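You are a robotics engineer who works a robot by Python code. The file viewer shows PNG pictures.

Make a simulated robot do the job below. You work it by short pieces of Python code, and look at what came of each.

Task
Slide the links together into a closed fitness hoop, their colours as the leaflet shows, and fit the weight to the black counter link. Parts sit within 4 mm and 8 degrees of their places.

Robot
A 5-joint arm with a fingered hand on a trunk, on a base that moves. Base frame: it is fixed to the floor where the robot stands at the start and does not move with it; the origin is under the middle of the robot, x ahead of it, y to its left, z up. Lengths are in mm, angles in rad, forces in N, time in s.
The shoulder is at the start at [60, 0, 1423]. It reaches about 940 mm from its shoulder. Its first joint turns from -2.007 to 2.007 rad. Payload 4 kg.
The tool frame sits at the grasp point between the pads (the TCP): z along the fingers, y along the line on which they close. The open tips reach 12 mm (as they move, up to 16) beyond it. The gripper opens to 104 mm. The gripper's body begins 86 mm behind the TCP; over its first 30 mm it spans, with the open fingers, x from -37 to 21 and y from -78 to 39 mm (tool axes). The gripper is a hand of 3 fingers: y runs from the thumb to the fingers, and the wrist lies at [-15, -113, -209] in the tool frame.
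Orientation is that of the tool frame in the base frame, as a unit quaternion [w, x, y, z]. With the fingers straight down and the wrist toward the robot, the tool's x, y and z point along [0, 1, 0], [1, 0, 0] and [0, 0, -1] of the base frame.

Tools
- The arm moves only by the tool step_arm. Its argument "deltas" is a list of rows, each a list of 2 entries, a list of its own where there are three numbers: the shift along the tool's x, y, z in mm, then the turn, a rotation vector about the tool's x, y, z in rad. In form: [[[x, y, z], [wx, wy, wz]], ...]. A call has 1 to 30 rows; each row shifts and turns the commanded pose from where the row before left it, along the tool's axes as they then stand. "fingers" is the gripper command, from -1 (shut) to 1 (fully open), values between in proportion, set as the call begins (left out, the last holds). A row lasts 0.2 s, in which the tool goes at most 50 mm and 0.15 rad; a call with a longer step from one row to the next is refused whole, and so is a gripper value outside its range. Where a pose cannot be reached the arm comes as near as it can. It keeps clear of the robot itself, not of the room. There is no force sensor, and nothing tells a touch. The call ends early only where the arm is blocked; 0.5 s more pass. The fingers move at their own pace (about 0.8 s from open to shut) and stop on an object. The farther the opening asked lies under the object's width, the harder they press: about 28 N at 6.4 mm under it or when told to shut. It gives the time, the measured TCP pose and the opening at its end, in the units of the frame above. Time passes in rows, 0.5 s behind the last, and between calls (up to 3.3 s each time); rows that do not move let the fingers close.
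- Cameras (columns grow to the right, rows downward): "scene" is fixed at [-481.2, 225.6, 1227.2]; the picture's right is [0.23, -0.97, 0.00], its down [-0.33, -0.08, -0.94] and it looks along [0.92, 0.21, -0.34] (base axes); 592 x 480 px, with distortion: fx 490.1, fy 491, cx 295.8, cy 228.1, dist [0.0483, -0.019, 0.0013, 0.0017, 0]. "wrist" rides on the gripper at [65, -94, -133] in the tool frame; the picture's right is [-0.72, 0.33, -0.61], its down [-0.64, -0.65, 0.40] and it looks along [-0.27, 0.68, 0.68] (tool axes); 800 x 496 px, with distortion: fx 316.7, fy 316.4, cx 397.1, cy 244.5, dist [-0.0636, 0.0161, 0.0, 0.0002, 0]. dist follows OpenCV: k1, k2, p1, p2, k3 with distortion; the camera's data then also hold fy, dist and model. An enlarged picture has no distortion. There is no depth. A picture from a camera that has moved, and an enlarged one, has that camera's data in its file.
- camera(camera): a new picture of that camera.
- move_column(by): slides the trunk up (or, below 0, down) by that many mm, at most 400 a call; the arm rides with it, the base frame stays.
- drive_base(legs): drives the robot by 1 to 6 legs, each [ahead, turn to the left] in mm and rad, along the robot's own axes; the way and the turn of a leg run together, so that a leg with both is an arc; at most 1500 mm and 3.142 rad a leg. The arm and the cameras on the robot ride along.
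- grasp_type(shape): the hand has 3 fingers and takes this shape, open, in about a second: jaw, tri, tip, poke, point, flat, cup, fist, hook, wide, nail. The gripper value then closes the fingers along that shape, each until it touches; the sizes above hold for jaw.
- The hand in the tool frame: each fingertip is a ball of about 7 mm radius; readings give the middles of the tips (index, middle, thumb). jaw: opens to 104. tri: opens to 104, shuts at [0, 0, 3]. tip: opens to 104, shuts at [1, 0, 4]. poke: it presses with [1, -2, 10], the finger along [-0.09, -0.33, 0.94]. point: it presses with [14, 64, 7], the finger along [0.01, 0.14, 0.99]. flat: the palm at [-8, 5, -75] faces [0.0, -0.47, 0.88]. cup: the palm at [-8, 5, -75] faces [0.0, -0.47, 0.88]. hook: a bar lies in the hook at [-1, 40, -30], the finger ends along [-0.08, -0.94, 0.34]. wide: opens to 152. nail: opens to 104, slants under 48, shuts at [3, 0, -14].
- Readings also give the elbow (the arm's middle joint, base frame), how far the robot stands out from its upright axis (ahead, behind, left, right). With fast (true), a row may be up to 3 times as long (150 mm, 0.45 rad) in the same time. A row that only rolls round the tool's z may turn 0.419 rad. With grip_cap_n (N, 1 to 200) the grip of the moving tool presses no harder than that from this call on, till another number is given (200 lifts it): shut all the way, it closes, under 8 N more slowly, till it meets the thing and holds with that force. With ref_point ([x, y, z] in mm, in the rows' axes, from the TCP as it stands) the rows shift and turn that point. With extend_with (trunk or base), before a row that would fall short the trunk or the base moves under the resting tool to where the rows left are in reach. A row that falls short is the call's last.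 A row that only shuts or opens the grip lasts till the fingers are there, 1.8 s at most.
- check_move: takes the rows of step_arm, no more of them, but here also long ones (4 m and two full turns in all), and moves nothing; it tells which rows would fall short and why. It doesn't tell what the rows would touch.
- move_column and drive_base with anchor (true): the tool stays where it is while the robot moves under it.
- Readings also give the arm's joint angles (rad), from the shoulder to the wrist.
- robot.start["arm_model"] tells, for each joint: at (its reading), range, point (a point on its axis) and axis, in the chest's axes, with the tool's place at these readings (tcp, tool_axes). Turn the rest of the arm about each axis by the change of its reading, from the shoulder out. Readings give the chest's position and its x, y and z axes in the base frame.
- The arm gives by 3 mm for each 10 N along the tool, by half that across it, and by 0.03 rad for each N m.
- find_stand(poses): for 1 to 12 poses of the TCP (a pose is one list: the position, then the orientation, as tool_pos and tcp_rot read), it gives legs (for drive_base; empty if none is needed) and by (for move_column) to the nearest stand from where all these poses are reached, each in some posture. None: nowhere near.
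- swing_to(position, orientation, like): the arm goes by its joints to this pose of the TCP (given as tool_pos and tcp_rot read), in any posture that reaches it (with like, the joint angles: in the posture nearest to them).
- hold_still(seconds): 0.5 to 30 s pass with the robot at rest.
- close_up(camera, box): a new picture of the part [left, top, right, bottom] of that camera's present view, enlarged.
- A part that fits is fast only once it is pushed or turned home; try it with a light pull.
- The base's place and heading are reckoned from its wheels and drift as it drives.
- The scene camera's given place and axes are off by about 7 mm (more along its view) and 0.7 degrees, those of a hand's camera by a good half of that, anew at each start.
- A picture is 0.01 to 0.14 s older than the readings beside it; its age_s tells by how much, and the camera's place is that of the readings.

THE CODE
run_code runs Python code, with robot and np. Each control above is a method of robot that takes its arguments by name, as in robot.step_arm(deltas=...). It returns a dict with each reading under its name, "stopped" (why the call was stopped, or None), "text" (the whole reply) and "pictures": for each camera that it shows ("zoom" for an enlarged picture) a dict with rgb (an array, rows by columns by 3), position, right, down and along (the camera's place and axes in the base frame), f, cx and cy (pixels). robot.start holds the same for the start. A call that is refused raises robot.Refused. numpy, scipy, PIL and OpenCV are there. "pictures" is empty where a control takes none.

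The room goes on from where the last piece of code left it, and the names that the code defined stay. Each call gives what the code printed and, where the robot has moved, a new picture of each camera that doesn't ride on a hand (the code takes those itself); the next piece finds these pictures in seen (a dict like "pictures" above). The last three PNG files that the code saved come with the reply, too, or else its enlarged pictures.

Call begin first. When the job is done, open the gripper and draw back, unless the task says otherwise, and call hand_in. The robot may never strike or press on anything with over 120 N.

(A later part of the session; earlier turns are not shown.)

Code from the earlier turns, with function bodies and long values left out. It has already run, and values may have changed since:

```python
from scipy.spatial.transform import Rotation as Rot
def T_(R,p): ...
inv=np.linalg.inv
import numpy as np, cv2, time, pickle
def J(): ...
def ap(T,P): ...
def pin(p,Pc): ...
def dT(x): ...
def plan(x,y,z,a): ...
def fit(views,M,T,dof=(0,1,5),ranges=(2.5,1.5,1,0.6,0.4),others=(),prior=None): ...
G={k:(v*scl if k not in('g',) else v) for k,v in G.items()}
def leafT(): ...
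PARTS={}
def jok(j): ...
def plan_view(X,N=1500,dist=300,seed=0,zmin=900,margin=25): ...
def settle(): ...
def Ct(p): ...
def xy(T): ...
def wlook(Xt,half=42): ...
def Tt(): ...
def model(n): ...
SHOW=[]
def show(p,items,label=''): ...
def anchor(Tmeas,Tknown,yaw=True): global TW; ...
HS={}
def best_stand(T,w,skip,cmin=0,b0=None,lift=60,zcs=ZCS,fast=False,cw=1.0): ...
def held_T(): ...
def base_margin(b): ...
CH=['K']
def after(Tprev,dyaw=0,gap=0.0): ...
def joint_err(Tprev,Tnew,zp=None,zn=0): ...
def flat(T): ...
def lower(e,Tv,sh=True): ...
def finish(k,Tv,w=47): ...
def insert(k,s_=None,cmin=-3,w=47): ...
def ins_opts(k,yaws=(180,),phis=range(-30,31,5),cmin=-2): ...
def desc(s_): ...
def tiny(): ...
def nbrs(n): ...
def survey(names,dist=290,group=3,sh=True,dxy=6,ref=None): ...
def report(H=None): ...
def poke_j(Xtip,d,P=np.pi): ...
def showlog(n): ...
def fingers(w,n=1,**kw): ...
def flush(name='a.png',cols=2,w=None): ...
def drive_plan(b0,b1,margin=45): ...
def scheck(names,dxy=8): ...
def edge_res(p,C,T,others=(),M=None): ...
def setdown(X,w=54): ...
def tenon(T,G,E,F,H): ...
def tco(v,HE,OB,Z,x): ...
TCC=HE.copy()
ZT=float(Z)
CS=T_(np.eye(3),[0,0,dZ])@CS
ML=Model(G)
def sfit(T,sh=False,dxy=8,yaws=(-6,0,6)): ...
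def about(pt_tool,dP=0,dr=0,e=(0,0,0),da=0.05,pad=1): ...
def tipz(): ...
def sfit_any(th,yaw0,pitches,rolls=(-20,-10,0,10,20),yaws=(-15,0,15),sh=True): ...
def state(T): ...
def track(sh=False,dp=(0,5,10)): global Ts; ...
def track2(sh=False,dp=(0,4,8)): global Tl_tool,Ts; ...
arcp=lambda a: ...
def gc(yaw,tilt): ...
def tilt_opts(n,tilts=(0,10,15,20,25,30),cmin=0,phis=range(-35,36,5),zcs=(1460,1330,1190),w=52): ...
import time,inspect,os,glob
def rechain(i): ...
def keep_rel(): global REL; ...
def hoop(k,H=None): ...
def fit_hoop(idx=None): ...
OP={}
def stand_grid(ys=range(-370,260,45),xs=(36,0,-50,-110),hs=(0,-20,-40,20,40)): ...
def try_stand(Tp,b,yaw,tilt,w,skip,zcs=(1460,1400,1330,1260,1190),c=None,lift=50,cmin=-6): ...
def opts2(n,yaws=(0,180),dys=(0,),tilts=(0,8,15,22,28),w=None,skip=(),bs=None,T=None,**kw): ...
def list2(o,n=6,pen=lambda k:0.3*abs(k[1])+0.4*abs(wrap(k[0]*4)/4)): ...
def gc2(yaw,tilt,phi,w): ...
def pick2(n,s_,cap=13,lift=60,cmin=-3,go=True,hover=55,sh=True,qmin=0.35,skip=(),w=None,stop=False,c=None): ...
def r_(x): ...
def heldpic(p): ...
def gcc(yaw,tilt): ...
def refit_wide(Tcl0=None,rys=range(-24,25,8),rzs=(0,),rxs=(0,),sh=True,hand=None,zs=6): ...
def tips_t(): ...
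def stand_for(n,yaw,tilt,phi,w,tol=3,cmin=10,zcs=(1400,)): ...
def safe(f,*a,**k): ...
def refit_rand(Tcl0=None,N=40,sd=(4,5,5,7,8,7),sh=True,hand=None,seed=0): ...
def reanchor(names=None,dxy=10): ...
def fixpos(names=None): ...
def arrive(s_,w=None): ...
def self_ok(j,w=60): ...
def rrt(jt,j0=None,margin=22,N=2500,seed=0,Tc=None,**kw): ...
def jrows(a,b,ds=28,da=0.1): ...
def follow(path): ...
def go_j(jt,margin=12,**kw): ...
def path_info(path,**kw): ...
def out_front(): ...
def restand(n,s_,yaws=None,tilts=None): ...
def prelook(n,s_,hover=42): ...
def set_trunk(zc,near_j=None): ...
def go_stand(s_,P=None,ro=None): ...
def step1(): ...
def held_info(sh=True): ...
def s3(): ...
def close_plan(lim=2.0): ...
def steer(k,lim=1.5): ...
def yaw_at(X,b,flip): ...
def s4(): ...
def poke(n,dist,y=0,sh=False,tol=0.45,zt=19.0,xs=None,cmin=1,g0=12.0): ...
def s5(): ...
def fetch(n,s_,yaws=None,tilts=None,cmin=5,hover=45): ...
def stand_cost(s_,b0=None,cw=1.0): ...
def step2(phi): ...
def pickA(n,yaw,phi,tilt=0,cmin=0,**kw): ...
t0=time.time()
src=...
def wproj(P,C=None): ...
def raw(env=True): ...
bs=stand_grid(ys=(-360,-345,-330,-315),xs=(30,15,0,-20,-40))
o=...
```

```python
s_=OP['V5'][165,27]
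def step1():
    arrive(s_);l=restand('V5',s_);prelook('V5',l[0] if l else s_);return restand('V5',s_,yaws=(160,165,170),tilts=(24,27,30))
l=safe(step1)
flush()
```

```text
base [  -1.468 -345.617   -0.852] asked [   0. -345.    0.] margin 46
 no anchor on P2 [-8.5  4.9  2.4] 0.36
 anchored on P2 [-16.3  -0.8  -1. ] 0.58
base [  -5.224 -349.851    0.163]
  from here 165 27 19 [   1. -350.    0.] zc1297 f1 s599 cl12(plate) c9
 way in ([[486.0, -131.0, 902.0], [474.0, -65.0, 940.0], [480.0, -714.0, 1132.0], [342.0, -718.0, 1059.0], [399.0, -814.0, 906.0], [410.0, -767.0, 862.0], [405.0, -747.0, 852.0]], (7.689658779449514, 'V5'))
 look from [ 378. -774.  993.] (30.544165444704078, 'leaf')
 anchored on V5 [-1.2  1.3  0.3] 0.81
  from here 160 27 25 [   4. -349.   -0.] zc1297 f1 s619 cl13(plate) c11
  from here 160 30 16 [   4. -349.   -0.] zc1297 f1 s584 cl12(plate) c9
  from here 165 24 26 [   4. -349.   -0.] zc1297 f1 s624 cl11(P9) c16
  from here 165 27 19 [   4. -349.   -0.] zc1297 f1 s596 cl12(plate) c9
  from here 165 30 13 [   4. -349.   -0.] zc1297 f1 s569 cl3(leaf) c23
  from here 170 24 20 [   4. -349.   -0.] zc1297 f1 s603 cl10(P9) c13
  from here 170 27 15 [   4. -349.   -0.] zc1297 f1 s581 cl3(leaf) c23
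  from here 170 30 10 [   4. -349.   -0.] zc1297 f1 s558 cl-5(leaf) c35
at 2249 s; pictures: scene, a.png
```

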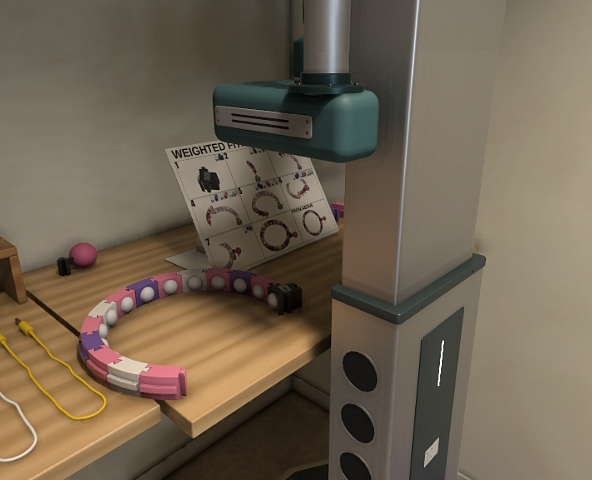

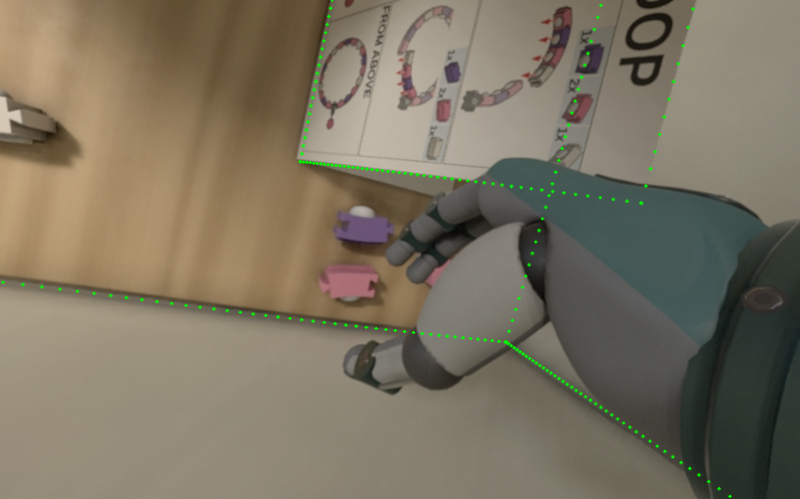

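```python
s1=[s for s in l if s['yaw']==165 and s['tilt']==27][0];s1['w']=52
safe(pick2,'V5',s1,go=False,hover=45,lift=35,cmin=5)
if HS: safe(held_info)
flush()
```

```text
seen off by [-1.5  1.1  0. ] 0.83
 phi 18.7 clear (11.018542524498926, 'leaf')
 tips z [12.4  8.3 37.1] 41.8
 closed 35.2 moved [-3.5 -2.8 -1.3  1.6  2.4 -9.8] 0.8 tips [[-22.0, -5.0, 15.0], [-20.0, 10.0, 9.0], [20.0, -3.0, 37.0]]
 lifted 35.0 slip [-0.1 -0.1 -0.1  0.1 -0.1  0.3] 0.79 tips [[-22.0, -5.0, 15.0], [-19.0, 10.0, 8.0], [19.0, -4.0, 37.0]]
 lifted 35.0 slip [-0.1  0.  -0.1  0.5 -0.3  0.4] 0.8 tips [[-24.0, -8.0, 15.0], [-19.0, 10.0, 9.0], [19.0, -4.0, 37.0]]
 held at [ 405.  -748.6  814.5] [-93.2   2.2   2. ]
  35.0 [-0.1 -0.1 -0.1 -0.4  0.3  0. ] {'q': 0.8, 'rms': 0.086, 'n': 70}
at 2261 s; pictures: scene, a.png
```

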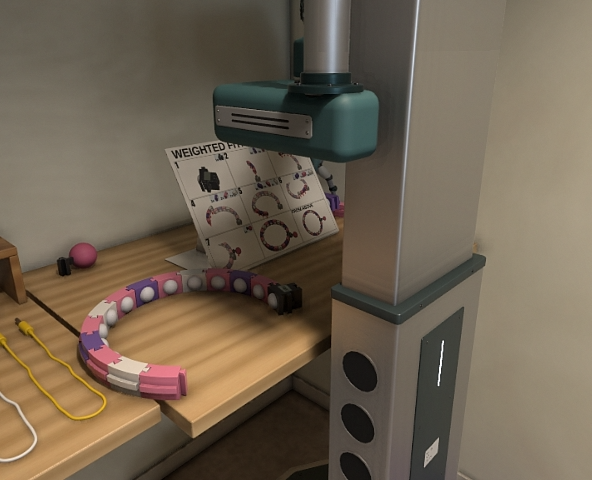

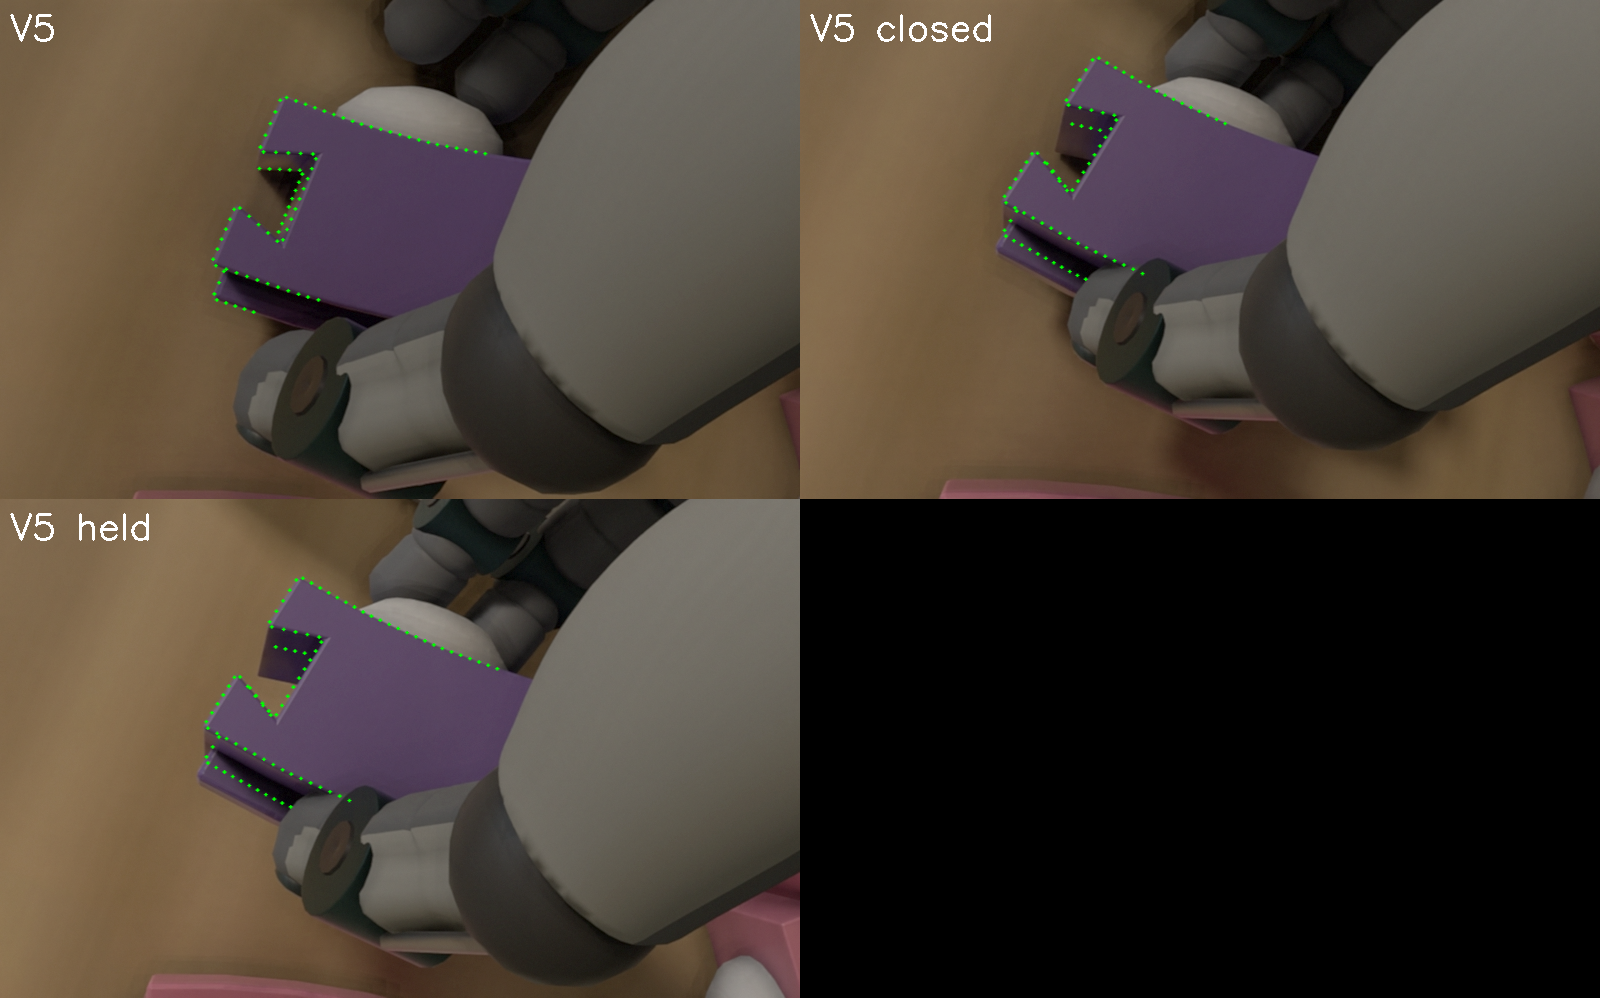

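```python
def roll_about_top(Tcl,deg):
    Tt_=T_(np.eye(3),[0,0,G['H']]);return Tcl@Tt_@dT(np.r_[0,0,0,0,np.radians(deg),0])@inv(Tt_)
def refit_roll(degs=(0,-4,-7,-10,-13),sh=True):
    n=HS['n'];C=Tt()@TCC;p=wlook((C@HS['Tcl'])[:3,3]+[0,0,20],44);p['hand']=39;best=[]
    for d in degs:
        T,q=fit([(p,np.eye(4))],model(n),roll_about_top(HS['Tcl'],d),dof=range(6),ranges=(1.5,1,.6,.4));best.append((q['q']*np.sqrt(q['n']),T,q,d))
    best.sort(key=lambda z:-z[0]);HS['Tcl']=best[0][1];Th=Tt()@held_T()
    print(' roll fits',[(b[3],b[2]['q'],b[2]['n']) for b in best],Th[:3,3].round(1),Rot.from_matrix(Th[:3,:3]).as_euler('ZYX',degrees=True).round(1),ap(inv(Th),tips_t()).round().tolist())
    if sh: show(p,[(model(n),Ct(p)@HS['Tcl'])],n+' refit')
refit_roll()
flush()
```

```text
roll fits [(-13, 0.91, 105), (-7, 0.94, 97), (-10, 0.94, 97), (0, 0.77, 64), (-4, 0.78, 62)] [ 404.3 -754.9  818.4] [-93.3  -7.1   1.2] [[-28.0, -8.0, 16.0], [-24.0, 10.0, 9.0], [18.0, -4.0, 31.0]]
at 2261 s; pictures: a.png
```

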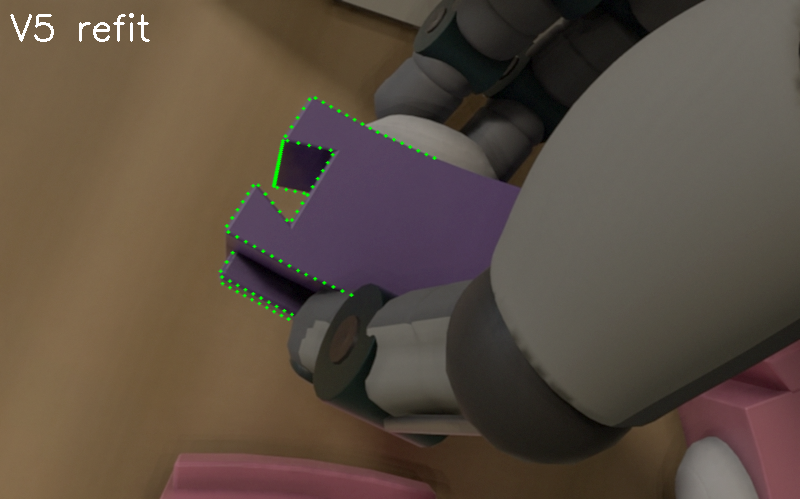

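```python
print({k[1]:desc(v) for k,v in ins_opts(14,phis=(-20,-15,-10,0)).items()})
SPOTS=((180,-140),(200,-150),(160,-150),(190,-110))
t0=time.time()
if safe(step2,-12)!='ERR': safe(insert,14)
print(time.time()-t0)
flush()
```

```text
{-20: '[-196.  308.    0.] zc1330 f0 s270 cl34(W2) c12', -15: '[-228.  279.    0.] zc1330 f0 s270 cl37(W2) c12', -10: '[-261.  247.    0.] zc1330 f0 s270 cl38(W2) c11', 0: '[-292.  149.    0.] zc1330 f0 s230 cl41(W2) c9'}
 way out ([[403.0, -747.0, 842.0], [460.0, -820.0, 963.0], [548.0, -756.0, 946.0], [580.0, -450.0, 1087.0], [617.0, -224.0, 1142.0], [319.0, -138.0, 900.0]], (11.854045077708918, 'leaf'))
 held 33.7 [ 0.6 -0.3  0.9  0.2 -0.1 -0.5] 0.93
stage at [ 200. -150.   20.] [ -12. -320.    0.] zc1400 f1 s310 cl97(K) c1 [ -14. -163.    0.] zc1400 f1 s270 cl67(leaf) c10
place stand [ -12. -320.    0.] zc 1400 flip 1 s 310 clear (96.52948128140025, 'K')
base [ -10.461 -321.36    -0.012] asked [ -11.805 -320.294    0.   ] margin 65
 anchored on W1 [ 5.9 -0.7 -0.4] 0.71
 yaw off by -0.2
 released V5 [ 201.2 -149.6   20.2] shift [1.2 0.2 0.3] 0.86
pick V5 stand [ -23. -164.    0.] zc 1400 flip 1 s 280 clear (67.32165805991923, 'leaf')
base [ -21.943 -156.82     0.497] asked [ -23.13  -163.557    0.   ] margin 76
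 seen off by [ 0.7  0.1 -0. ] 0.72
 phi -15.1 clear (59.67963187163359, 'leaf')
 closed 33.9 moved [-0.8  0.8 -1.2  0.1 -0.2 -0.2] 0.74
 lifted 33.2 slip [ 1.3 -0.7  0.9 -0.2 -0.   0.6] 0.8
insert stand [-215.  263.    0.] zc 1400 flip 0 s 250 clear (37.27895046717529, 'W2') steer -0.08355532655469115
base [-213.161  264.586    1.249] asked [-215.116  263.355    0.   ] margin 215
 anchored on P10 [ 8.9 -4.7  1.3] 0.61
 yaw off by -3.1
 yaw off by -0.1
 anchored on P10 [-1.  -0.4 -0.3] 0.61
 yaw off by -0.3
  aligned [0.13 1.44 2.48 1.11 0.14 0.03] its 21 0.73 0.69 233
  seated [ -0.01   0.55 -37.88   0.06  -0.18  -0.2 ] slip [-0.1 -0.2 -0.2 -0.3  0.3 -0.6] prev moved [-0.2 -1.2  0.2] 0.84 0.85
 released V5 [ 50.3 -42.7 143.7] shift [-0.7 -0.  -0.6] 0.71
DONE 14 V5 joint [-0.31  1.06 -0.61  0.62] [0.73, 0.65] off the circle [-0.1  2.2 -1.2]
350.6800739765167
at 2376 s; pictures: scene, a.png
```

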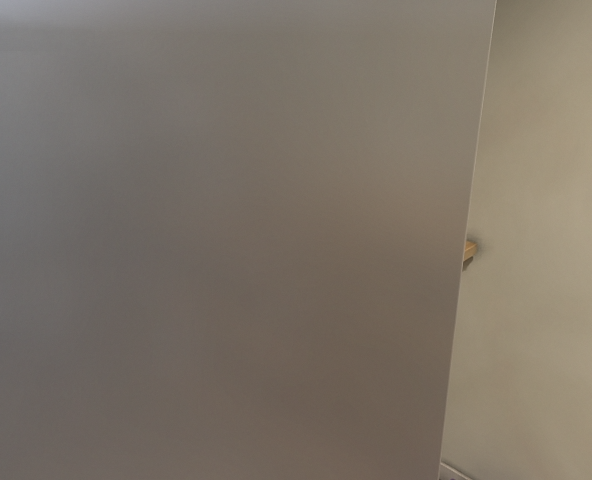

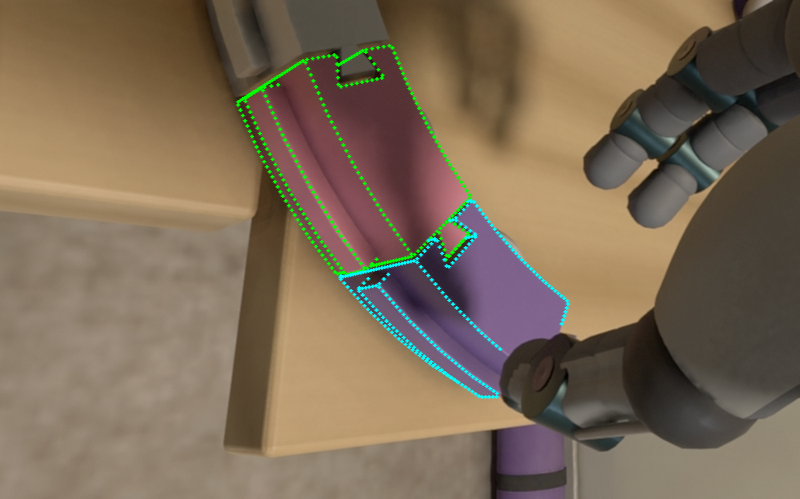

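```python
def s6():
    o=survey(CH[-6:][::-1],group=3,ref=['P10','W2'],sh=False);report()
    v=plan_view([40,-110],margin=25,N=2500,dist=280);go_j(v[0]);settle();reanchor(['V5','P10'])
    p=wlook([45,-110,ZT],90);C=Ct(p);im=p['rgb'].copy()
    for X,col in ((10,(255,0,0)),(15,(0,255,0)),(20,(0,0,255))):
        for u in pin(p,ap(inv(C),np.linspace([X,-10,ZT],[X,-260,ZT],26))): cv2.circle(im,(int(u[0]*16),int(u[1]*16)),20,col,-1,cv2.LINE_AA,4)
    p['rgb']=im;d,Ts,e=close_plan();print(d.round(1),[T[:2,3].round().tolist() for T in Ts])
    show(p,[(ML,T) for T in Ts[:3]]+[(ML,PARTS['V5'])]);raw()
safe(s6);flush()
```

```text
anchored on P10 [-0.1  0.4  0.1] 0.87
 0 K    radial  -2.5 along  -0.5 yaw  -1.5 | joint  0.00  0.00 bend  0.00
 1 P1   radial  -1.3 along   0.1 yaw  -1.5 | joint -0.06  1.03 bend -0.02
 2 V1   radial   0.0 along   0.9 yaw  -1.2 | joint -0.12  1.58 bend  0.32
 3 P2   radial   0.8 along   0.5 yaw  -0.8 | joint -0.39  0.71 bend  0.33
 4 W1   radial   1.2 along   0.3 yaw   0.2 | joint -0.11  1.16 bend  1.01
 5 P5   radial   1.7 along  -1.0 yaw   1.2 | joint  1.20  0.26 bend  1.00
 6 V2   radial   0.5 along  -1.5 yaw   0.3 | joint -0.08  0.82 bend -0.88
 7 P3   radial  -0.3 along  -1.5 yaw   0.8 | joint  0.16  1.03 bend  0.52
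 8 W3   radial  -0.3 along  -0.5 yaw  -1.1 | joint  0.31  1.80 bend -1.91
 9 P4   radial  -3.9 along  -1.1 yaw  -1.1 | joint -4.22 -0.33 bend  0.04
10 V3   radial  -4.0 along  -0.1 yaw   1.1 | joint -0.05  0.85 bend  2.18
11 P6   radial  -4.7 along   0.8 yaw  -0.1 | joint -0.24  0.47 bend -1.27
12 W2   radial  -4.1 along   0.8 yaw  -1.8 | joint -0.45 -0.41 bend -1.67
13 P10  radial  -2.0 along   1.9 yaw  -1.9 | joint  0.03  1.13 bend -0.06
14 V5   radial   0.1 along   1.5 yaw  -1.2 | joint  0.10  0.41 bend  0.64
 anchored on V5 [-0.6 -0.7  0. ] 0.78
[-0.2  1.3  1.7  0.9 -1.2 -2. ] [[27.0, -89.0], [19.0, -141.0], [29.0, -192.0], [55.0, -237.0], [94.0, -272.0], [142.0, -295.0]]
at 2382 s; pictures: scene, a.png
```

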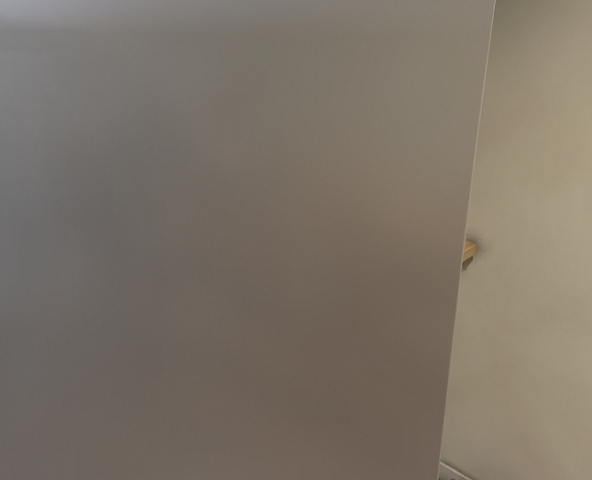

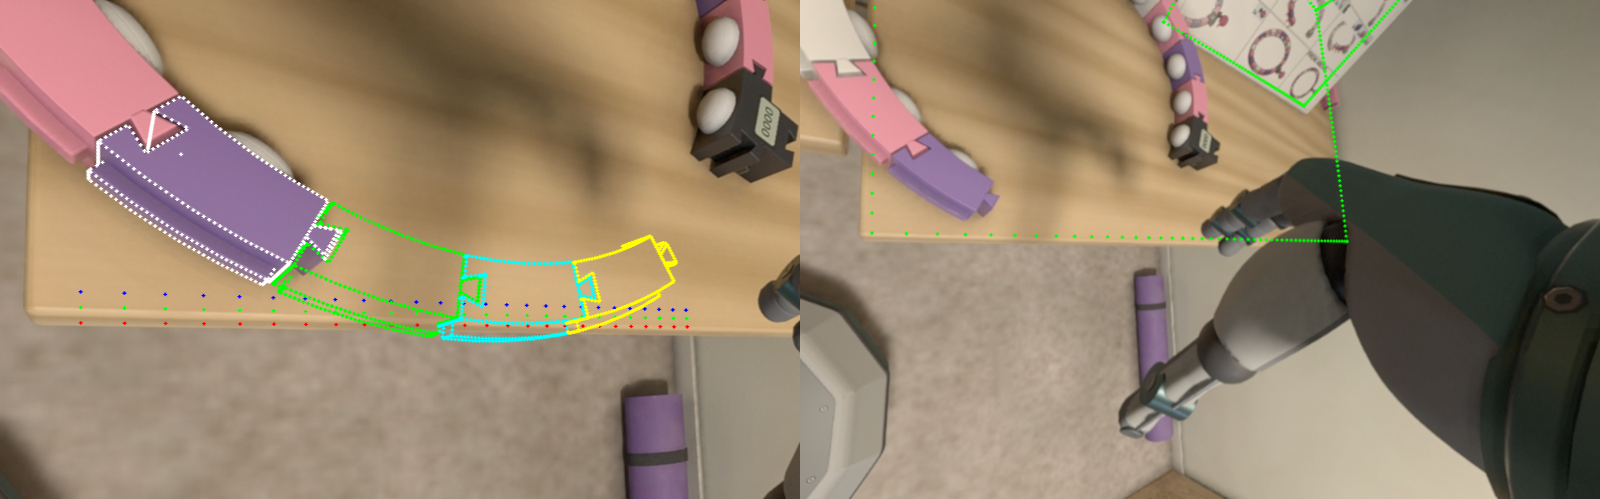

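```python
def s7():
    o=survey(CH,group=3,ref=['K','P1','V1'],sh=False,dxy=9);report();print(fit_hoop())
    d,Ts,e=close_plan();print(d.round(1),e.round(1),[T[:2,3].round().tolist() for T in Ts])
safe(s7);flush()
```

```text
anchored on K [-6.   1.2 -1.3] 0.86
 0 K    radial  -2.5 along  -0.5 yaw  -1.5 | joint  0.00  0.00 bend  0.00
 1 P1   radial  -1.1 along   0.3 yaw  -1.7 | joint -0.01  1.21 bend -0.26
 2 V1   radial   0.5 along   0.6 yaw  -1.4 | joint  0.02  1.26 bend  0.29
 3 P2   radial   2.2 along   0.0 yaw  -0.9 | joint  0.47  0.87 bend  0.52
 4 W1   radial   2.6 along  -0.5 yaw   0.1 | joint -0.00  1.33 bend  1.00
 5 P5   radial   1.7 along  -1.4 yaw   1.2 | joint -0.08  0.81 bend  1.10
 6 V2   radial   0.4 along  -1.4 yaw   0.4 | joint -0.13  1.25 bend -0.82
 7 P3   radial  -0.6 along  -1.2 yaw   0.8 | joint -0.04  1.19 bend  0.41
 8 W3   radial  -1.1 along  -1.0 yaw  -0.7 | joint  0.00  0.94 bend -1.45
 9 P4   radial  -1.7 along  -0.4 yaw   0.3 | joint -0.62  1.10 bend  0.95
10 V3   radial  -2.8 along  -0.1 yaw   2.3 | joint  0.01  0.78 bend  2.02
11 P6   radial  -4.6 along   0.5 yaw   1.2 | joint -0.24  0.42 bend -1.14
12 W2   radial  -6.1 along   1.7 yaw  -0.5 | joint -1.34  0.41 bend -1.64
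13 P10  radial  -4.6 along   3.6 yaw  -0.7 | joint  0.03  1.26 bend -0.23
14 V5   radial  -2.9 along   4.6 yaw   0.0 | joint  0.11  0.79 bend  0.76
(np.float64(189.6), np.float64(-139.0), np.float64(-106.2))
[-2.   0.9  2.   2.   0.1 -2. ] [2.3 2.1 2.5] [[28.0, -94.0], [20.0, -145.0], [29.0, -197.0], [55.0, -242.0], [95.0, -276.0], [143.0, -297.0]]
at 2391 s; pictures: scene, a.png
```

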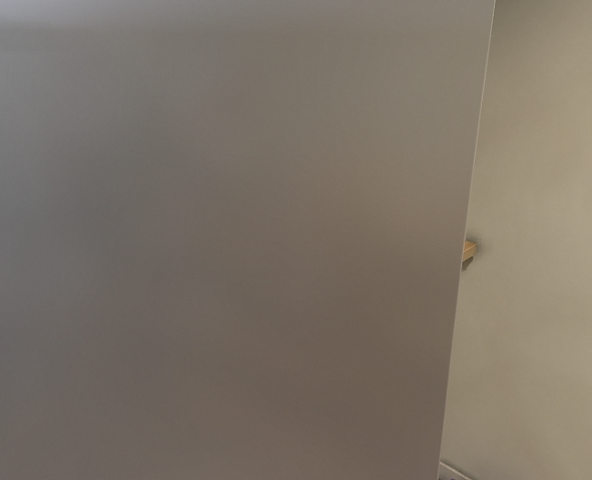

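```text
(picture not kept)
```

```python
GAP=0.95;RH=G['Rm']+20*GAP/(2*np.pi)
HOOP=fit_hoop(range(2,15));print(HOOP);report()
for n in ('K','P1'):
    T0_=PARTS[n];j=poke_j(ap(T0_,np.array([[-42,0,19.]]))[0],T0_[:3,0]);print(n,j,jok(j))
```

```text
(np.float64(190.0), np.float64(-139.9), np.float64(-106.0))
 0 K    radial  -5.4 along  -3.9 yaw  -2.1 | joint  0.00  0.00 bend  0.00
 1 P1   radial  -4.4 along  -2.1 yaw  -2.3 | joint -0.01  1.21 bend -0.26
 2 V1   radial  -2.8 along  -0.7 yaw  -2.0 | joint  0.02  1.26 bend  0.29
 3 P2   radial  -0.8 along  -0.3 yaw  -1.5 | joint  0.47  0.87 bend  0.52
 4 W1   radial   0.2 along   0.1 yaw  -0.5 | joint -0.00  1.33 bend  1.00
 5 P5   radial   0.2 along  -0.1 yaw   0.6 | joint -0.08  0.81 bend  1.10
 6 V2   radial  -0.2 along   0.2 yaw  -0.2 | joint -0.13  1.25 bend -0.82
 7 P3   radial  -0.0 along   0.5 yaw   0.2 | joint -0.04  1.19 bend  0.41
 8 W3   radial   0.5 along   0.5 yaw  -1.3 | joint  0.00  0.94 bend -1.45
 9 P4   radial   0.8 along   0.4 yaw  -0.3 | joint -0.62  1.10 bend  0.95
10 V3   radial   0.4 along  -0.1 yaw   1.7 | joint  0.01  0.78 bend  2.02
11 P6   radial  -1.0 along  -0.5 yaw   0.6 | joint -0.24  0.42 bend -1.14
12 W2   radial  -2.4 along  -0.4 yaw  -1.1 | joint -1.34  0.41 bend -1.64
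13 P10  radial  -1.3 along   0.5 yaw  -1.3 | joint  0.03  1.26 bend -0.23
14 V5   radial  -0.1 along   0.5 yaw  -0.6 | joint  0.11  0.79 bend  0.76
K None False
P1 None False
at 2391 s; pictures: none, as the robot has not moved
```

```python
src=open('lib24.py').read().replace("def close_plan(lim=2.0):","def close_plan(lim=2.0,TK=None):\n    TK=hoop(0) if TK is None else TK").replace("inv(PARTS['K'])@Ts[-1]","inv(TK)@Ts[-1]").replace("GAP=1.0;","GAP=0.95;")
open('lib24.py','w').write(src);exec(src)
print(close_plan()[0].round(1))
bs=[b for b in stand_grid(ys=(-360,-350,-340,-325),xs=(30,20,10,0,-20))]
o=opts2('P7',yaws=(180,),dys=(0,-5,5),tilts=(14,18,21,24),bs=bs,cmin=6,lift=35,w=54,zcs=(1330,1295,1260,1225,1190));list2(o,10,pen=lambda k:0)
OP['P7']=o
print([(b.tolist(),round(base_margin(b))) for b in (np.array([30,-360,0]),np.array([20,-350,0]),np.array([10,-350,0]))])
```

```text
[ 0.5  0.2  0.1 -0.  -0.1 -0.1]
    (175, 21) phi 5 [  20. -350.    0.] zc1190 f0 s640 cl18(leaf) c20 j3 0.89
    (175, 18) phi 7 [  20. -360.    0.] zc1260 f0 s620 cl20(leaf) c20 j3 0.88
    (185, 18) phi 2 [  20. -350.    0.] zc1225 f0 s634 cl18(leaf) c20 j3 0.86
    (180, 18) phi 5 [  20. -360.    0.] zc1225 f0 s625 cl20(leaf) c20 j3 0.94
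    (180, 21) phi 4 [  20. -350.    0.] zc1190 f0 s644 cl19(leaf) c20 j3 0.86
    (185, 21) phi 2 [  20. -350.    0.] zc1190 f0 s647 cl18(back) c21 j3 0.84
    (175, 24) phi 5 [  20. -360.    0.] zc1190 f0 s647 cl18(back) c22 j3 0.84
    (180, 24) phi 3 [  20. -360.    0.] zc1190 f0 s650 cl21(back) c22 j3 0.81
    (185, 24) phi 2 [  20. -360.    0.] zc1190 f0 s653 cl17(back) c24 j3 0.79
    (185, 14) phi 3 [  30. -360.    0.] zc1295 f0 s604 cl15(leaf) c25 j3 0.89
[([30, -360, 0], 25), ([20, -350, 0], 35), ([10, -350, 0], 42)]
at 2391 s; pictures: none, as the robot has not moved
```

```python
s_=OP['P7'][180,18]
def s8():
    s0=dict(s_);s0['zc']=1400;s0['b']=np.array([-40,-355,0.]);arrive(s0)
    poke('K',4.8,sh=True)
    o=survey(CH[:6],group=3,ref=['W1','P5'],sh=False,dxy=8);report()
safe(s8);flush()
```

```text
fingers uneven 54 [[5.8, 29.0, 3.7], [-11.0, 32.1, 3.4], [-0.2, -29.7, 3.7]]
base [ -72.065 -356.79     0.357] asked [ -70. -355.    0.] margin 35
 no anchor on K [-11.7  -3.4   0.8] 0.32
 no anchor on P1 [-9.  -2.7  1.9] 0.49
 no anchor on V1 [-9.1 -0.9  2.1] 0.56
 anchored on K [-16.   -2.   -0.7] 0.79
base [ -41.981 -355.806    1.076]
 poked K asked 4.8 moved 4.8 turn 4.7 steps 11 touch at gap 0.24522837833003663 shift on the way down 0.7
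 no anchor
 0 K    radial  -2.1 along  -2.5 yaw   2.5 | joint  0.00  0.00 bend  0.00
 1 P1   radial  -4.2 along  -1.3 yaw   0.7 | joint  0.14  1.11 bend -1.76
 2 V1   radial  -4.2 along   0.2 yaw  -1.3 | joint  0.11  1.11 bend -2.02
 3 P2   radial  -2.8 along   0.7 yaw  -1.4 | joint  0.03  0.37 bend -0.15
 4 W1   radial  -1.4 along   1.7 yaw  -0.5 | joint  0.06  1.26 bend  0.88
 5 P5   radial  -0.8 along   2.1 yaw   0.7 | joint -0.02  1.04 bend  1.27
 6 V2   radial  -0.2 along   0.2 yaw  -0.2 | joint  0.53 -1.04 bend -0.96
 7 P3   radial  -0.0 along   0.5 yaw   0.2 | joint -0.04  1.19 bend  0.41
 8 W3   radial   0.5 along   0.5 yaw  -1.3 | joint  0.00  0.94 bend -1.45
 9 P4   radial   0.8 along   0.4 yaw  -0.3 | joint -0.62  1.10 bend  0.95
10 V3   radial   0.4 along  -0.1 yaw   1.7 | joint  0.01  0.78 bend  2.02
11 P6   radial  -1.0 along  -0.5 yaw   0.6 | joint -0.24  0.42 bend -1.14
12 W2   radial  -2.4 along  -0.4 yaw  -1.1 | joint -1.34  0.41 bend -1.64
13 P10  radial  -1.3 along   0.5 yaw  -1.3 | joint  0.03  1.26 bend -0.23
14 V5   radial  -0.1 along   0.5 yaw  -0.6 | joint  0.11  0.79 bend  0.76
at 2446 s; pictures: scene, a.png
```

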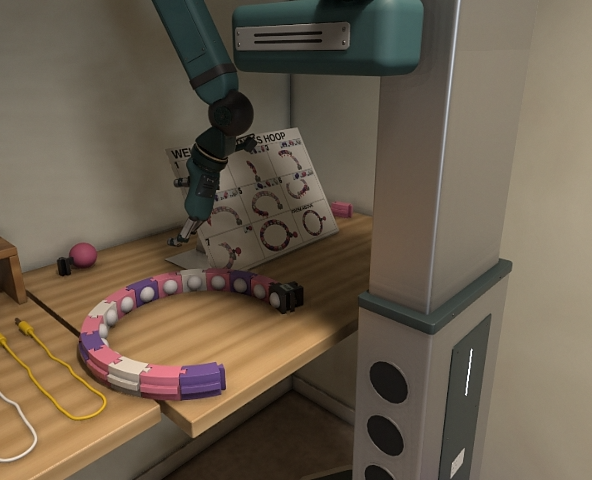

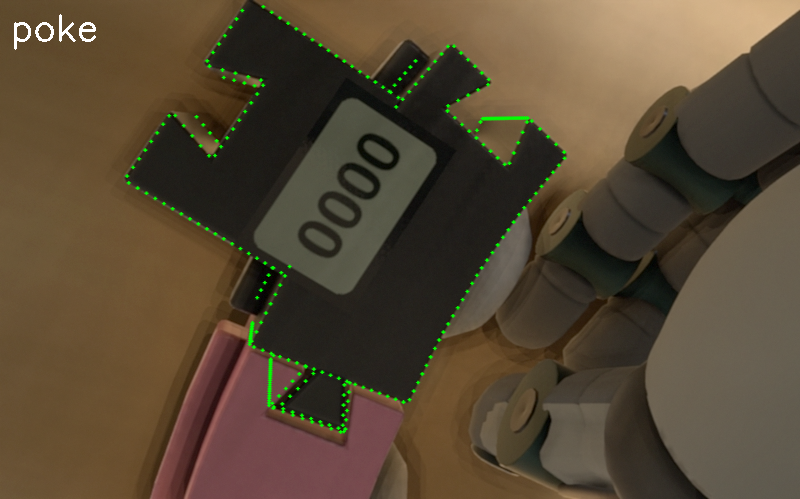

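```python
old=hoop(5)@plan(0.2,-0.1,0,np.radians(0.6));new=PARTS['P5'].copy()
D=old@inv(new)
for n in CH[:6]: PARTS[n]=flat(D@PARTS[n])
anchor(new,old)
report()
def step1():
    arrive(s_);l=restand('P7',s_);prelook('P7',l[0] if l else s_);return restand('P7',s_,yaws=(175,180,185),tilts=(16,18,21))
l=safe(step1)
flush()
```

```text
0 K    radial  -0.3 along  -1.9 yaw   2.4 | joint  0.00  0.00 bend  0.00
 1 P1   radial  -2.2 along  -1.3 yaw   0.6 | joint  0.14  1.11 bend -1.76
 2 V1   radial  -2.2 along  -0.4 yaw  -1.4 | joint  0.11  1.11 bend -2.02
 3 P2   radial  -0.9 along  -0.5 yaw  -1.5 | joint  0.03  0.37 bend -0.15
 4 W1   radial   0.1 along  -0.1 yaw  -0.7 | joint  0.06  1.26 bend  0.88
 5 P5   radial   0.2 along  -0.1 yaw   0.6 | joint -0.02  1.04 bend  1.27
 6 V2   radial  -0.2 along   0.2 yaw  -0.2 | joint -0.16  1.26 bend -0.83
 7 P3   radial  -0.0 along   0.5 yaw   0.2 | joint -0.04  1.19 bend  0.41
 8 W3   radial   0.5 along   0.5 yaw  -1.3 | joint  0.00  0.94 bend -1.45
 9 P4   radial   0.8 along   0.4 yaw  -0.3 | joint -0.62  1.10 bend  0.95
10 V3   radial   0.4 along  -0.1 yaw   1.7 | joint  0.01  0.78 bend  2.02
11 P6   radial  -1.0 along  -0.5 yaw   0.6 | joint -0.24  0.42 bend -1.14
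12 W2   radial  -2.4 along  -0.4 yaw  -1.1 | joint -1.34  0.41 bend -1.64
13 P10  radial  -1.3 along   0.5 yaw  -1.3 | joint  0.03  1.26 bend -0.23
14 V5   radial  -0.1 along   0.5 yaw  -0.6 | joint  0.11  0.79 bend  0.76
base [  19.394 -359.021    1.659] asked [  20. -360.    0.] margin 31
 anchored on V1 [-1.7 -0.9 -0.1] 0.89
  from here 180 18 4 [  22. -359.    2.] zc1225 f0 s625 cl20(leaf) c4
 way in ([[536.0, -125.0, 981.0], [522.0, -136.0, 979.0], [531.0, -235.0, 964.0], [548.0, -585.0, 1085.0], [590.0, -771.0, 943.0], [607.0, -781.0, 845.0]], (12.359194680363608, 'P7'))
 look from [ 588. -724.  979.] (35.990320834486056, 'back')
 anchored on P7 [-1.   1.7  0.3] 0.83
  from here 175 16 7 [  26. -358.    1.] zc1225 f0 s610 cl14(leaf) c11
  from here 175 18 6 [  26. -358.    1.] zc1225 f0 s619 cl20(leaf) c5
  from here 175 21 5 [  26. -358.    1.] zc1225 f0 s632 cl23(leaf) c5
  from here 180 16 5 [  26. -358.    1.] zc1225 f0 s614 cl17(leaf) c7
  from here 180 18 4 [  26. -358.    1.] zc1225 f0 s623 cl21(leaf) c5
  from here 180 21 4 [  26. -358.    1.] zc1225 f0 s636 cl23(back) c6
  from here 185 16 3 [  26. -358.    1.] zc1225 f0 s618 cl19(leaf) c5
  from here 185 18 2 [  26. -358.    1.] zc1225 f0 s626 cl20(back) c5
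  from here 185 21 2 [  26. -358.    1.] zc1225 f0 s639 cl18(back) c6
at 2478 s; pictures: scene, a.png
```

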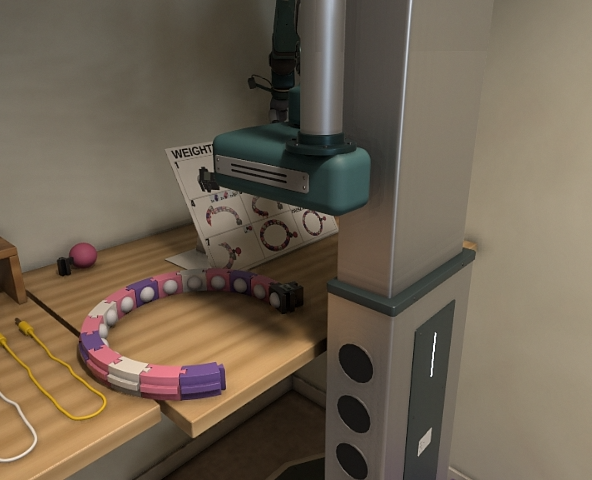

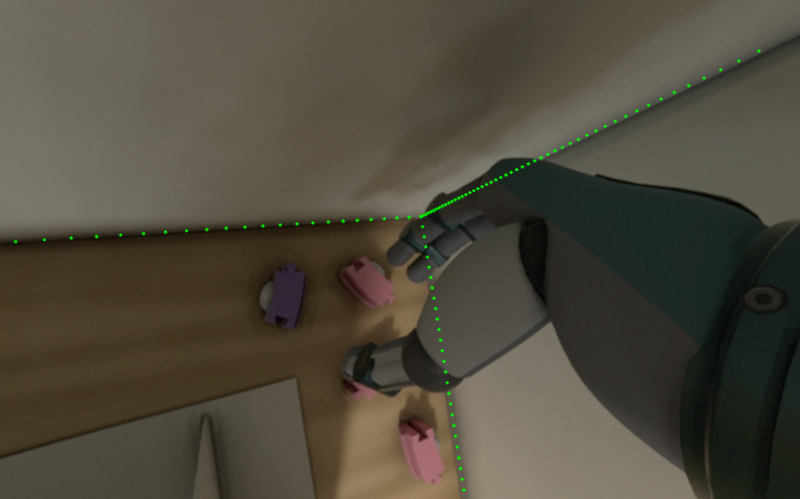

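```python
s1=[s for s in l if s['yaw']==180 and s['tilt']==18][0]
safe(pick2,'P7',s1,go=False,hover=45,lift=35,cmin=8,sh=False)
if HS: safe(refit_roll,degs=(0,-4,-8,4))
flush()
```

```text
seen off by [ 0.4  0.5 -0.3] 0.76
 phi 4.6 clear (19.530342841109714, 'leaf')
 tips z [11.   9.5 29.2] 42.0
 closed 34.3 moved [ 3.1 -0.2 -0.6  0.1  1.5  0.8] 0.78 tips [[-28.0, -7.0, 12.0], [-26.0, 10.0, 13.0], [18.0, -1.0, 29.0]]
 lifted 32.8 slip [-0.4  0.2 -0.7  0.3 -0.3  0.4] 0.75 tips [[-27.0, -6.0, 13.0], [-26.0, 10.0, 12.0], [19.0, -1.0, 29.0]]
 lifted 32.9 slip [-0.4  0.  -0.6 -0.1 -0.3  0.8] 0.76 tips [[-27.0, -6.0, 13.0], [-26.0, 10.0, 12.0], [19.0, -1.0, 29.0]]
 roll fits [(0, 0.75, 201), (4, 0.65, 177), (-4, 0.59, 156), (-8, 0.59, 152)] [ 602.5 -777.   812.8] [130.    1.3   0. ] [[-27.0, -6.0, 13.0], [-26.0, 10.0, 12.0], [19.0, -1.0, 29.0]]
at 2487 s; pictures: scene, a.png
```

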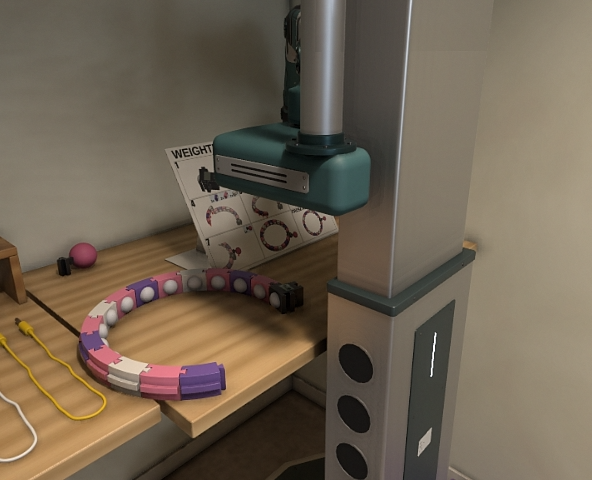

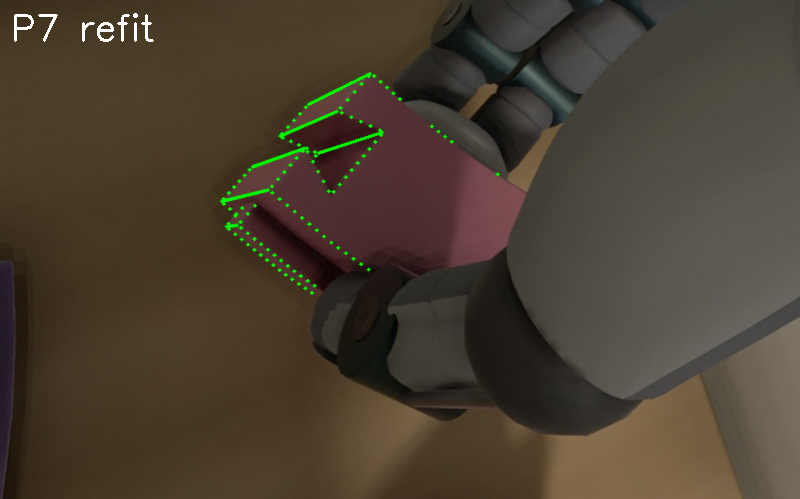

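```python
t0=time.time()
def s9():
    out_front();set_trunk(1400)
    s_=best_stand(after(PARTS[CH[-1]],steer(15),0.4)@inv(held_T()),46,(CH[-1],));print(desc(s_))
    insert(15,s_)
safe(s9);print(time.time()-t0)
flush()
```

```text
way out ([[606.0, -781.0, 836.0], [597.0, -788.0, 850.0], [567.0, -610.0, 940.0], [368.0, -92.0, 930.0], [339.0, -79.0, 900.0]], (27.088227784468927, 'back'))
 held 33.0 [-0.3 -0.2 -0.2  0.6  0.   0. ] 0.72
[-322.  -97.    0.] zc1400 f0 s250 cl44(P10) c10
insert stand [-322.  -97.    0.] zc 1400 flip 0 s 250 clear (44.3054123761931, 'P10') steer 0.46021296473840156
base [-322.675  -85.884   -1.16 ] asked [-321.653  -97.164    0.   ] margin 306
 anchored on V5 [ 7.1 -4.3 -0.4] 0.85
 yaw off by 1.8
 yaw off by 0.0
 anchored on V5 [-0.8  0.7  0.1] 0.86
 yaw off by -0.0
  aligned [-0.17  0.83  2.35  0.13  0.09  0.05] its 2 0.66 0.76 209
  seated [ -0.26   0.82 -38.77   0.27   0.48  -0.21] slip [-0.3 -1.1 -0.1  0.4 -0.3 -1.1] prev moved [-1.8  2.  -1.2] 0.75 0.82
 released P7 [ 26.3 -91.4 162.7] shift [-0.3  0.3  0.1] 0.73
DONE 15 P7 joint [-0.18  0.38  0.44  0.34] [0.8, 0.64] off the circle [ 3.7 -1.5 -1.6]
95.55103898048401
at 2526 s; pictures: scene, a.png
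```

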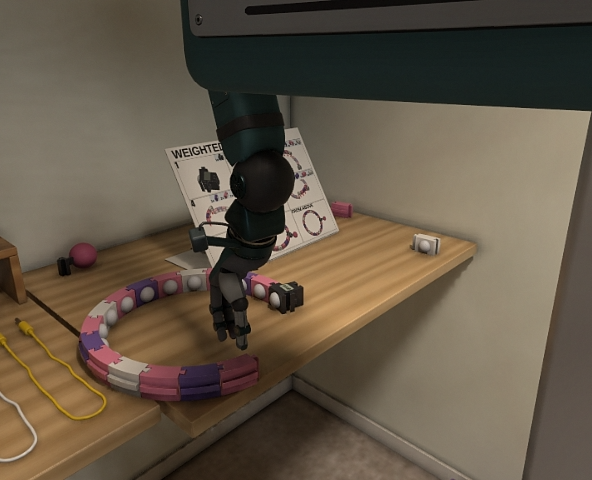

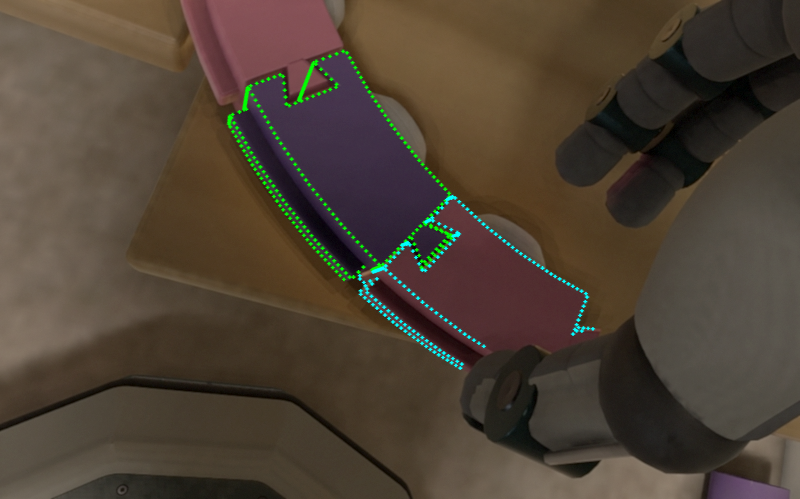

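```python
def s10():
    o=survey(CH[-6:],group=3,ref=['V3','P4','P6'],sh=False);report()
    e=xy(inv(hoop(15))@PARTS['P7'])[0]
    if e>0.5:
        poke('P7',-(e+1.5),sh=True)
        o=survey(CH[-6:],group=3,ref=['V3','P4','P6'],sh=False,dxy=8);report()
    d,Ts,e=close_plan();print(d.round(1),e.round(1),[T[:2,3].round().tolist() for T in Ts])
_report=report
def report(H=None,k0=0):
    for i,n in enumerate(CH):
        if i<k0: continue
        D=inv(hoop(i,H))@PARTS[n];e=joint_err(PARTS[CH[i-1]],PARTS[n],0) if i or len(CH)==20 else np.zeros(6)
        print('%2d %-4s radial %5.1f along %5.1f yaw %5.1f | joint %5.2f %5.2f bend %5.2f'%(i,n,*xy(D)[[0,1,3]],e[0],e[1],e[3]))
safe(s10);flush()
```

```text
anchored on P6 [-0.1 -0.8  0. ] 0.91
 0 K    radial  -0.3 along  -1.9 yaw   2.4 | joint  0.00  0.00 bend  0.00
 1 P1   radial  -2.2 along  -1.3 yaw   0.6 | joint  0.14  1.11 bend -1.76
 2 V1   radial  -2.2 along  -0.4 yaw  -1.4 | joint  0.11  1.11 bend -2.02
 3 P2   radial  -0.9 along  -0.5 yaw  -1.5 | joint  0.03  0.37 bend -0.15
 4 W1   radial   0.1 along  -0.1 yaw  -0.7 | joint  0.06  1.26 bend  0.88
 5 P5   radial   0.2 along  -0.1 yaw   0.6 | joint -0.02  1.04 bend  1.27
 6 V2   radial  -0.2 along   0.2 yaw  -0.2 | joint -0.16  1.26 bend -0.83
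 7 P3   radial  -0.0 along   0.5 yaw   0.2 | joint -0.04  1.19 bend  0.41
 8 W3   radial   0.5 along   0.5 yaw  -1.3 | joint  0.00  0.94 bend -1.45
 9 P4   radial   0.8 along   0.4 yaw  -0.3 | joint -0.62  1.10 bend  0.95
10 V3   radial   0.5 along  -0.3 yaw   2.0 | joint  0.23  0.53 bend  2.37
11 P6   radial  -1.0 along  -0.5 yaw   0.5 | joint -0.04  0.70 bend -1.51
12 W2   radial  -0.8 along  -0.2 yaw  -1.7 | joint  0.02  0.90 bend -2.21
13 P10  radial   1.7 along  -0.1 yaw  -2.4 | joint  0.73  1.19 bend -0.69
14 V5   radial   3.6 along  -0.8 yaw  -2.0 | joint -0.05  1.10 bend  0.39
15 P7   radial   4.3 along  -2.8 yaw  -1.1 | joint -0.15  0.26 bend  0.82
 poked P7 asked -5.8 moved -5.9 turn 5.2 steps 10 touch at gap 1.07742000946768 shift on the way down -0.9
 anchored on P6 [ 0.3  0.9 -0.1] 0.87
 0 K    radial  -0.3 along  -1.9 yaw   2.4 | joint  0.00  0.00 bend  0.00
 1 P1   radial  -2.2 along  -1.3 yaw   0.6 | joint  0.14  1.11 bend -1.76
 2 V1   radial  -2.2 along  -0.4 yaw  -1.4 | joint  0.11  1.11 bend -2.02
 3 P2   radial  -0.9 along  -0.5 yaw  -1.5 | joint  0.03  0.37 bend -0.15
 4 W1   radial   0.1 along  -0.1 yaw  -0.7 | joint  0.06  1.26 bend  0.88
 5 P5   radial   0.2 along  -0.1 yaw   0.6 | joint -0.02  1.04 bend  1.27
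 6 V2   radial  -0.2 along   0.2 yaw  -0.2 | joint -0.16  1.26 bend -0.83
 7 P3   radial  -0.0 along   0.5 yaw   0.2 | joint -0.04  1.19 bend  0.41
 8 W3   radial   0.5 along   0.5 yaw  -1.3 | joint  0.00  0.94 bend -1.45
 9 P4   radial   0.8 along   0.4 yaw  -0.3 | joint -0.62  1.10 bend  0.95
10 V3   radial   0.4 along  -0.2 yaw   2.0 | joint  0.17  0.62 bend  2.30
11 P6   radial  -1.0 along  -0.5 yaw   0.6 | joint -0.09  0.62 bend -1.43
12 W2   radial  -0.8 along  -0.3 yaw  -1.8 | joint -0.06  0.77 bend -2.34
13 P10  radial   0.8 along   0.6 yaw  -1.5 | joint -0.01  1.82 bend  0.26
14 V5   radial   1.1 along  -0.0 yaw   2.0 | joint  0.16  0.80 bend  3.49
15 P7   radial  -1.6 along  -0.6 yaw   4.0 | joint -0.09  0.48 bend  2.00
[-2.  -2.  -2.   0.7  1.6] [1.2 4.  0.2] [[28.0, -146.0], [39.0, -197.0], [63.0, -243.0], [100.0, -280.0], [147.0, -303.0]]
at 2559 s; pictures: scene, a.png
```

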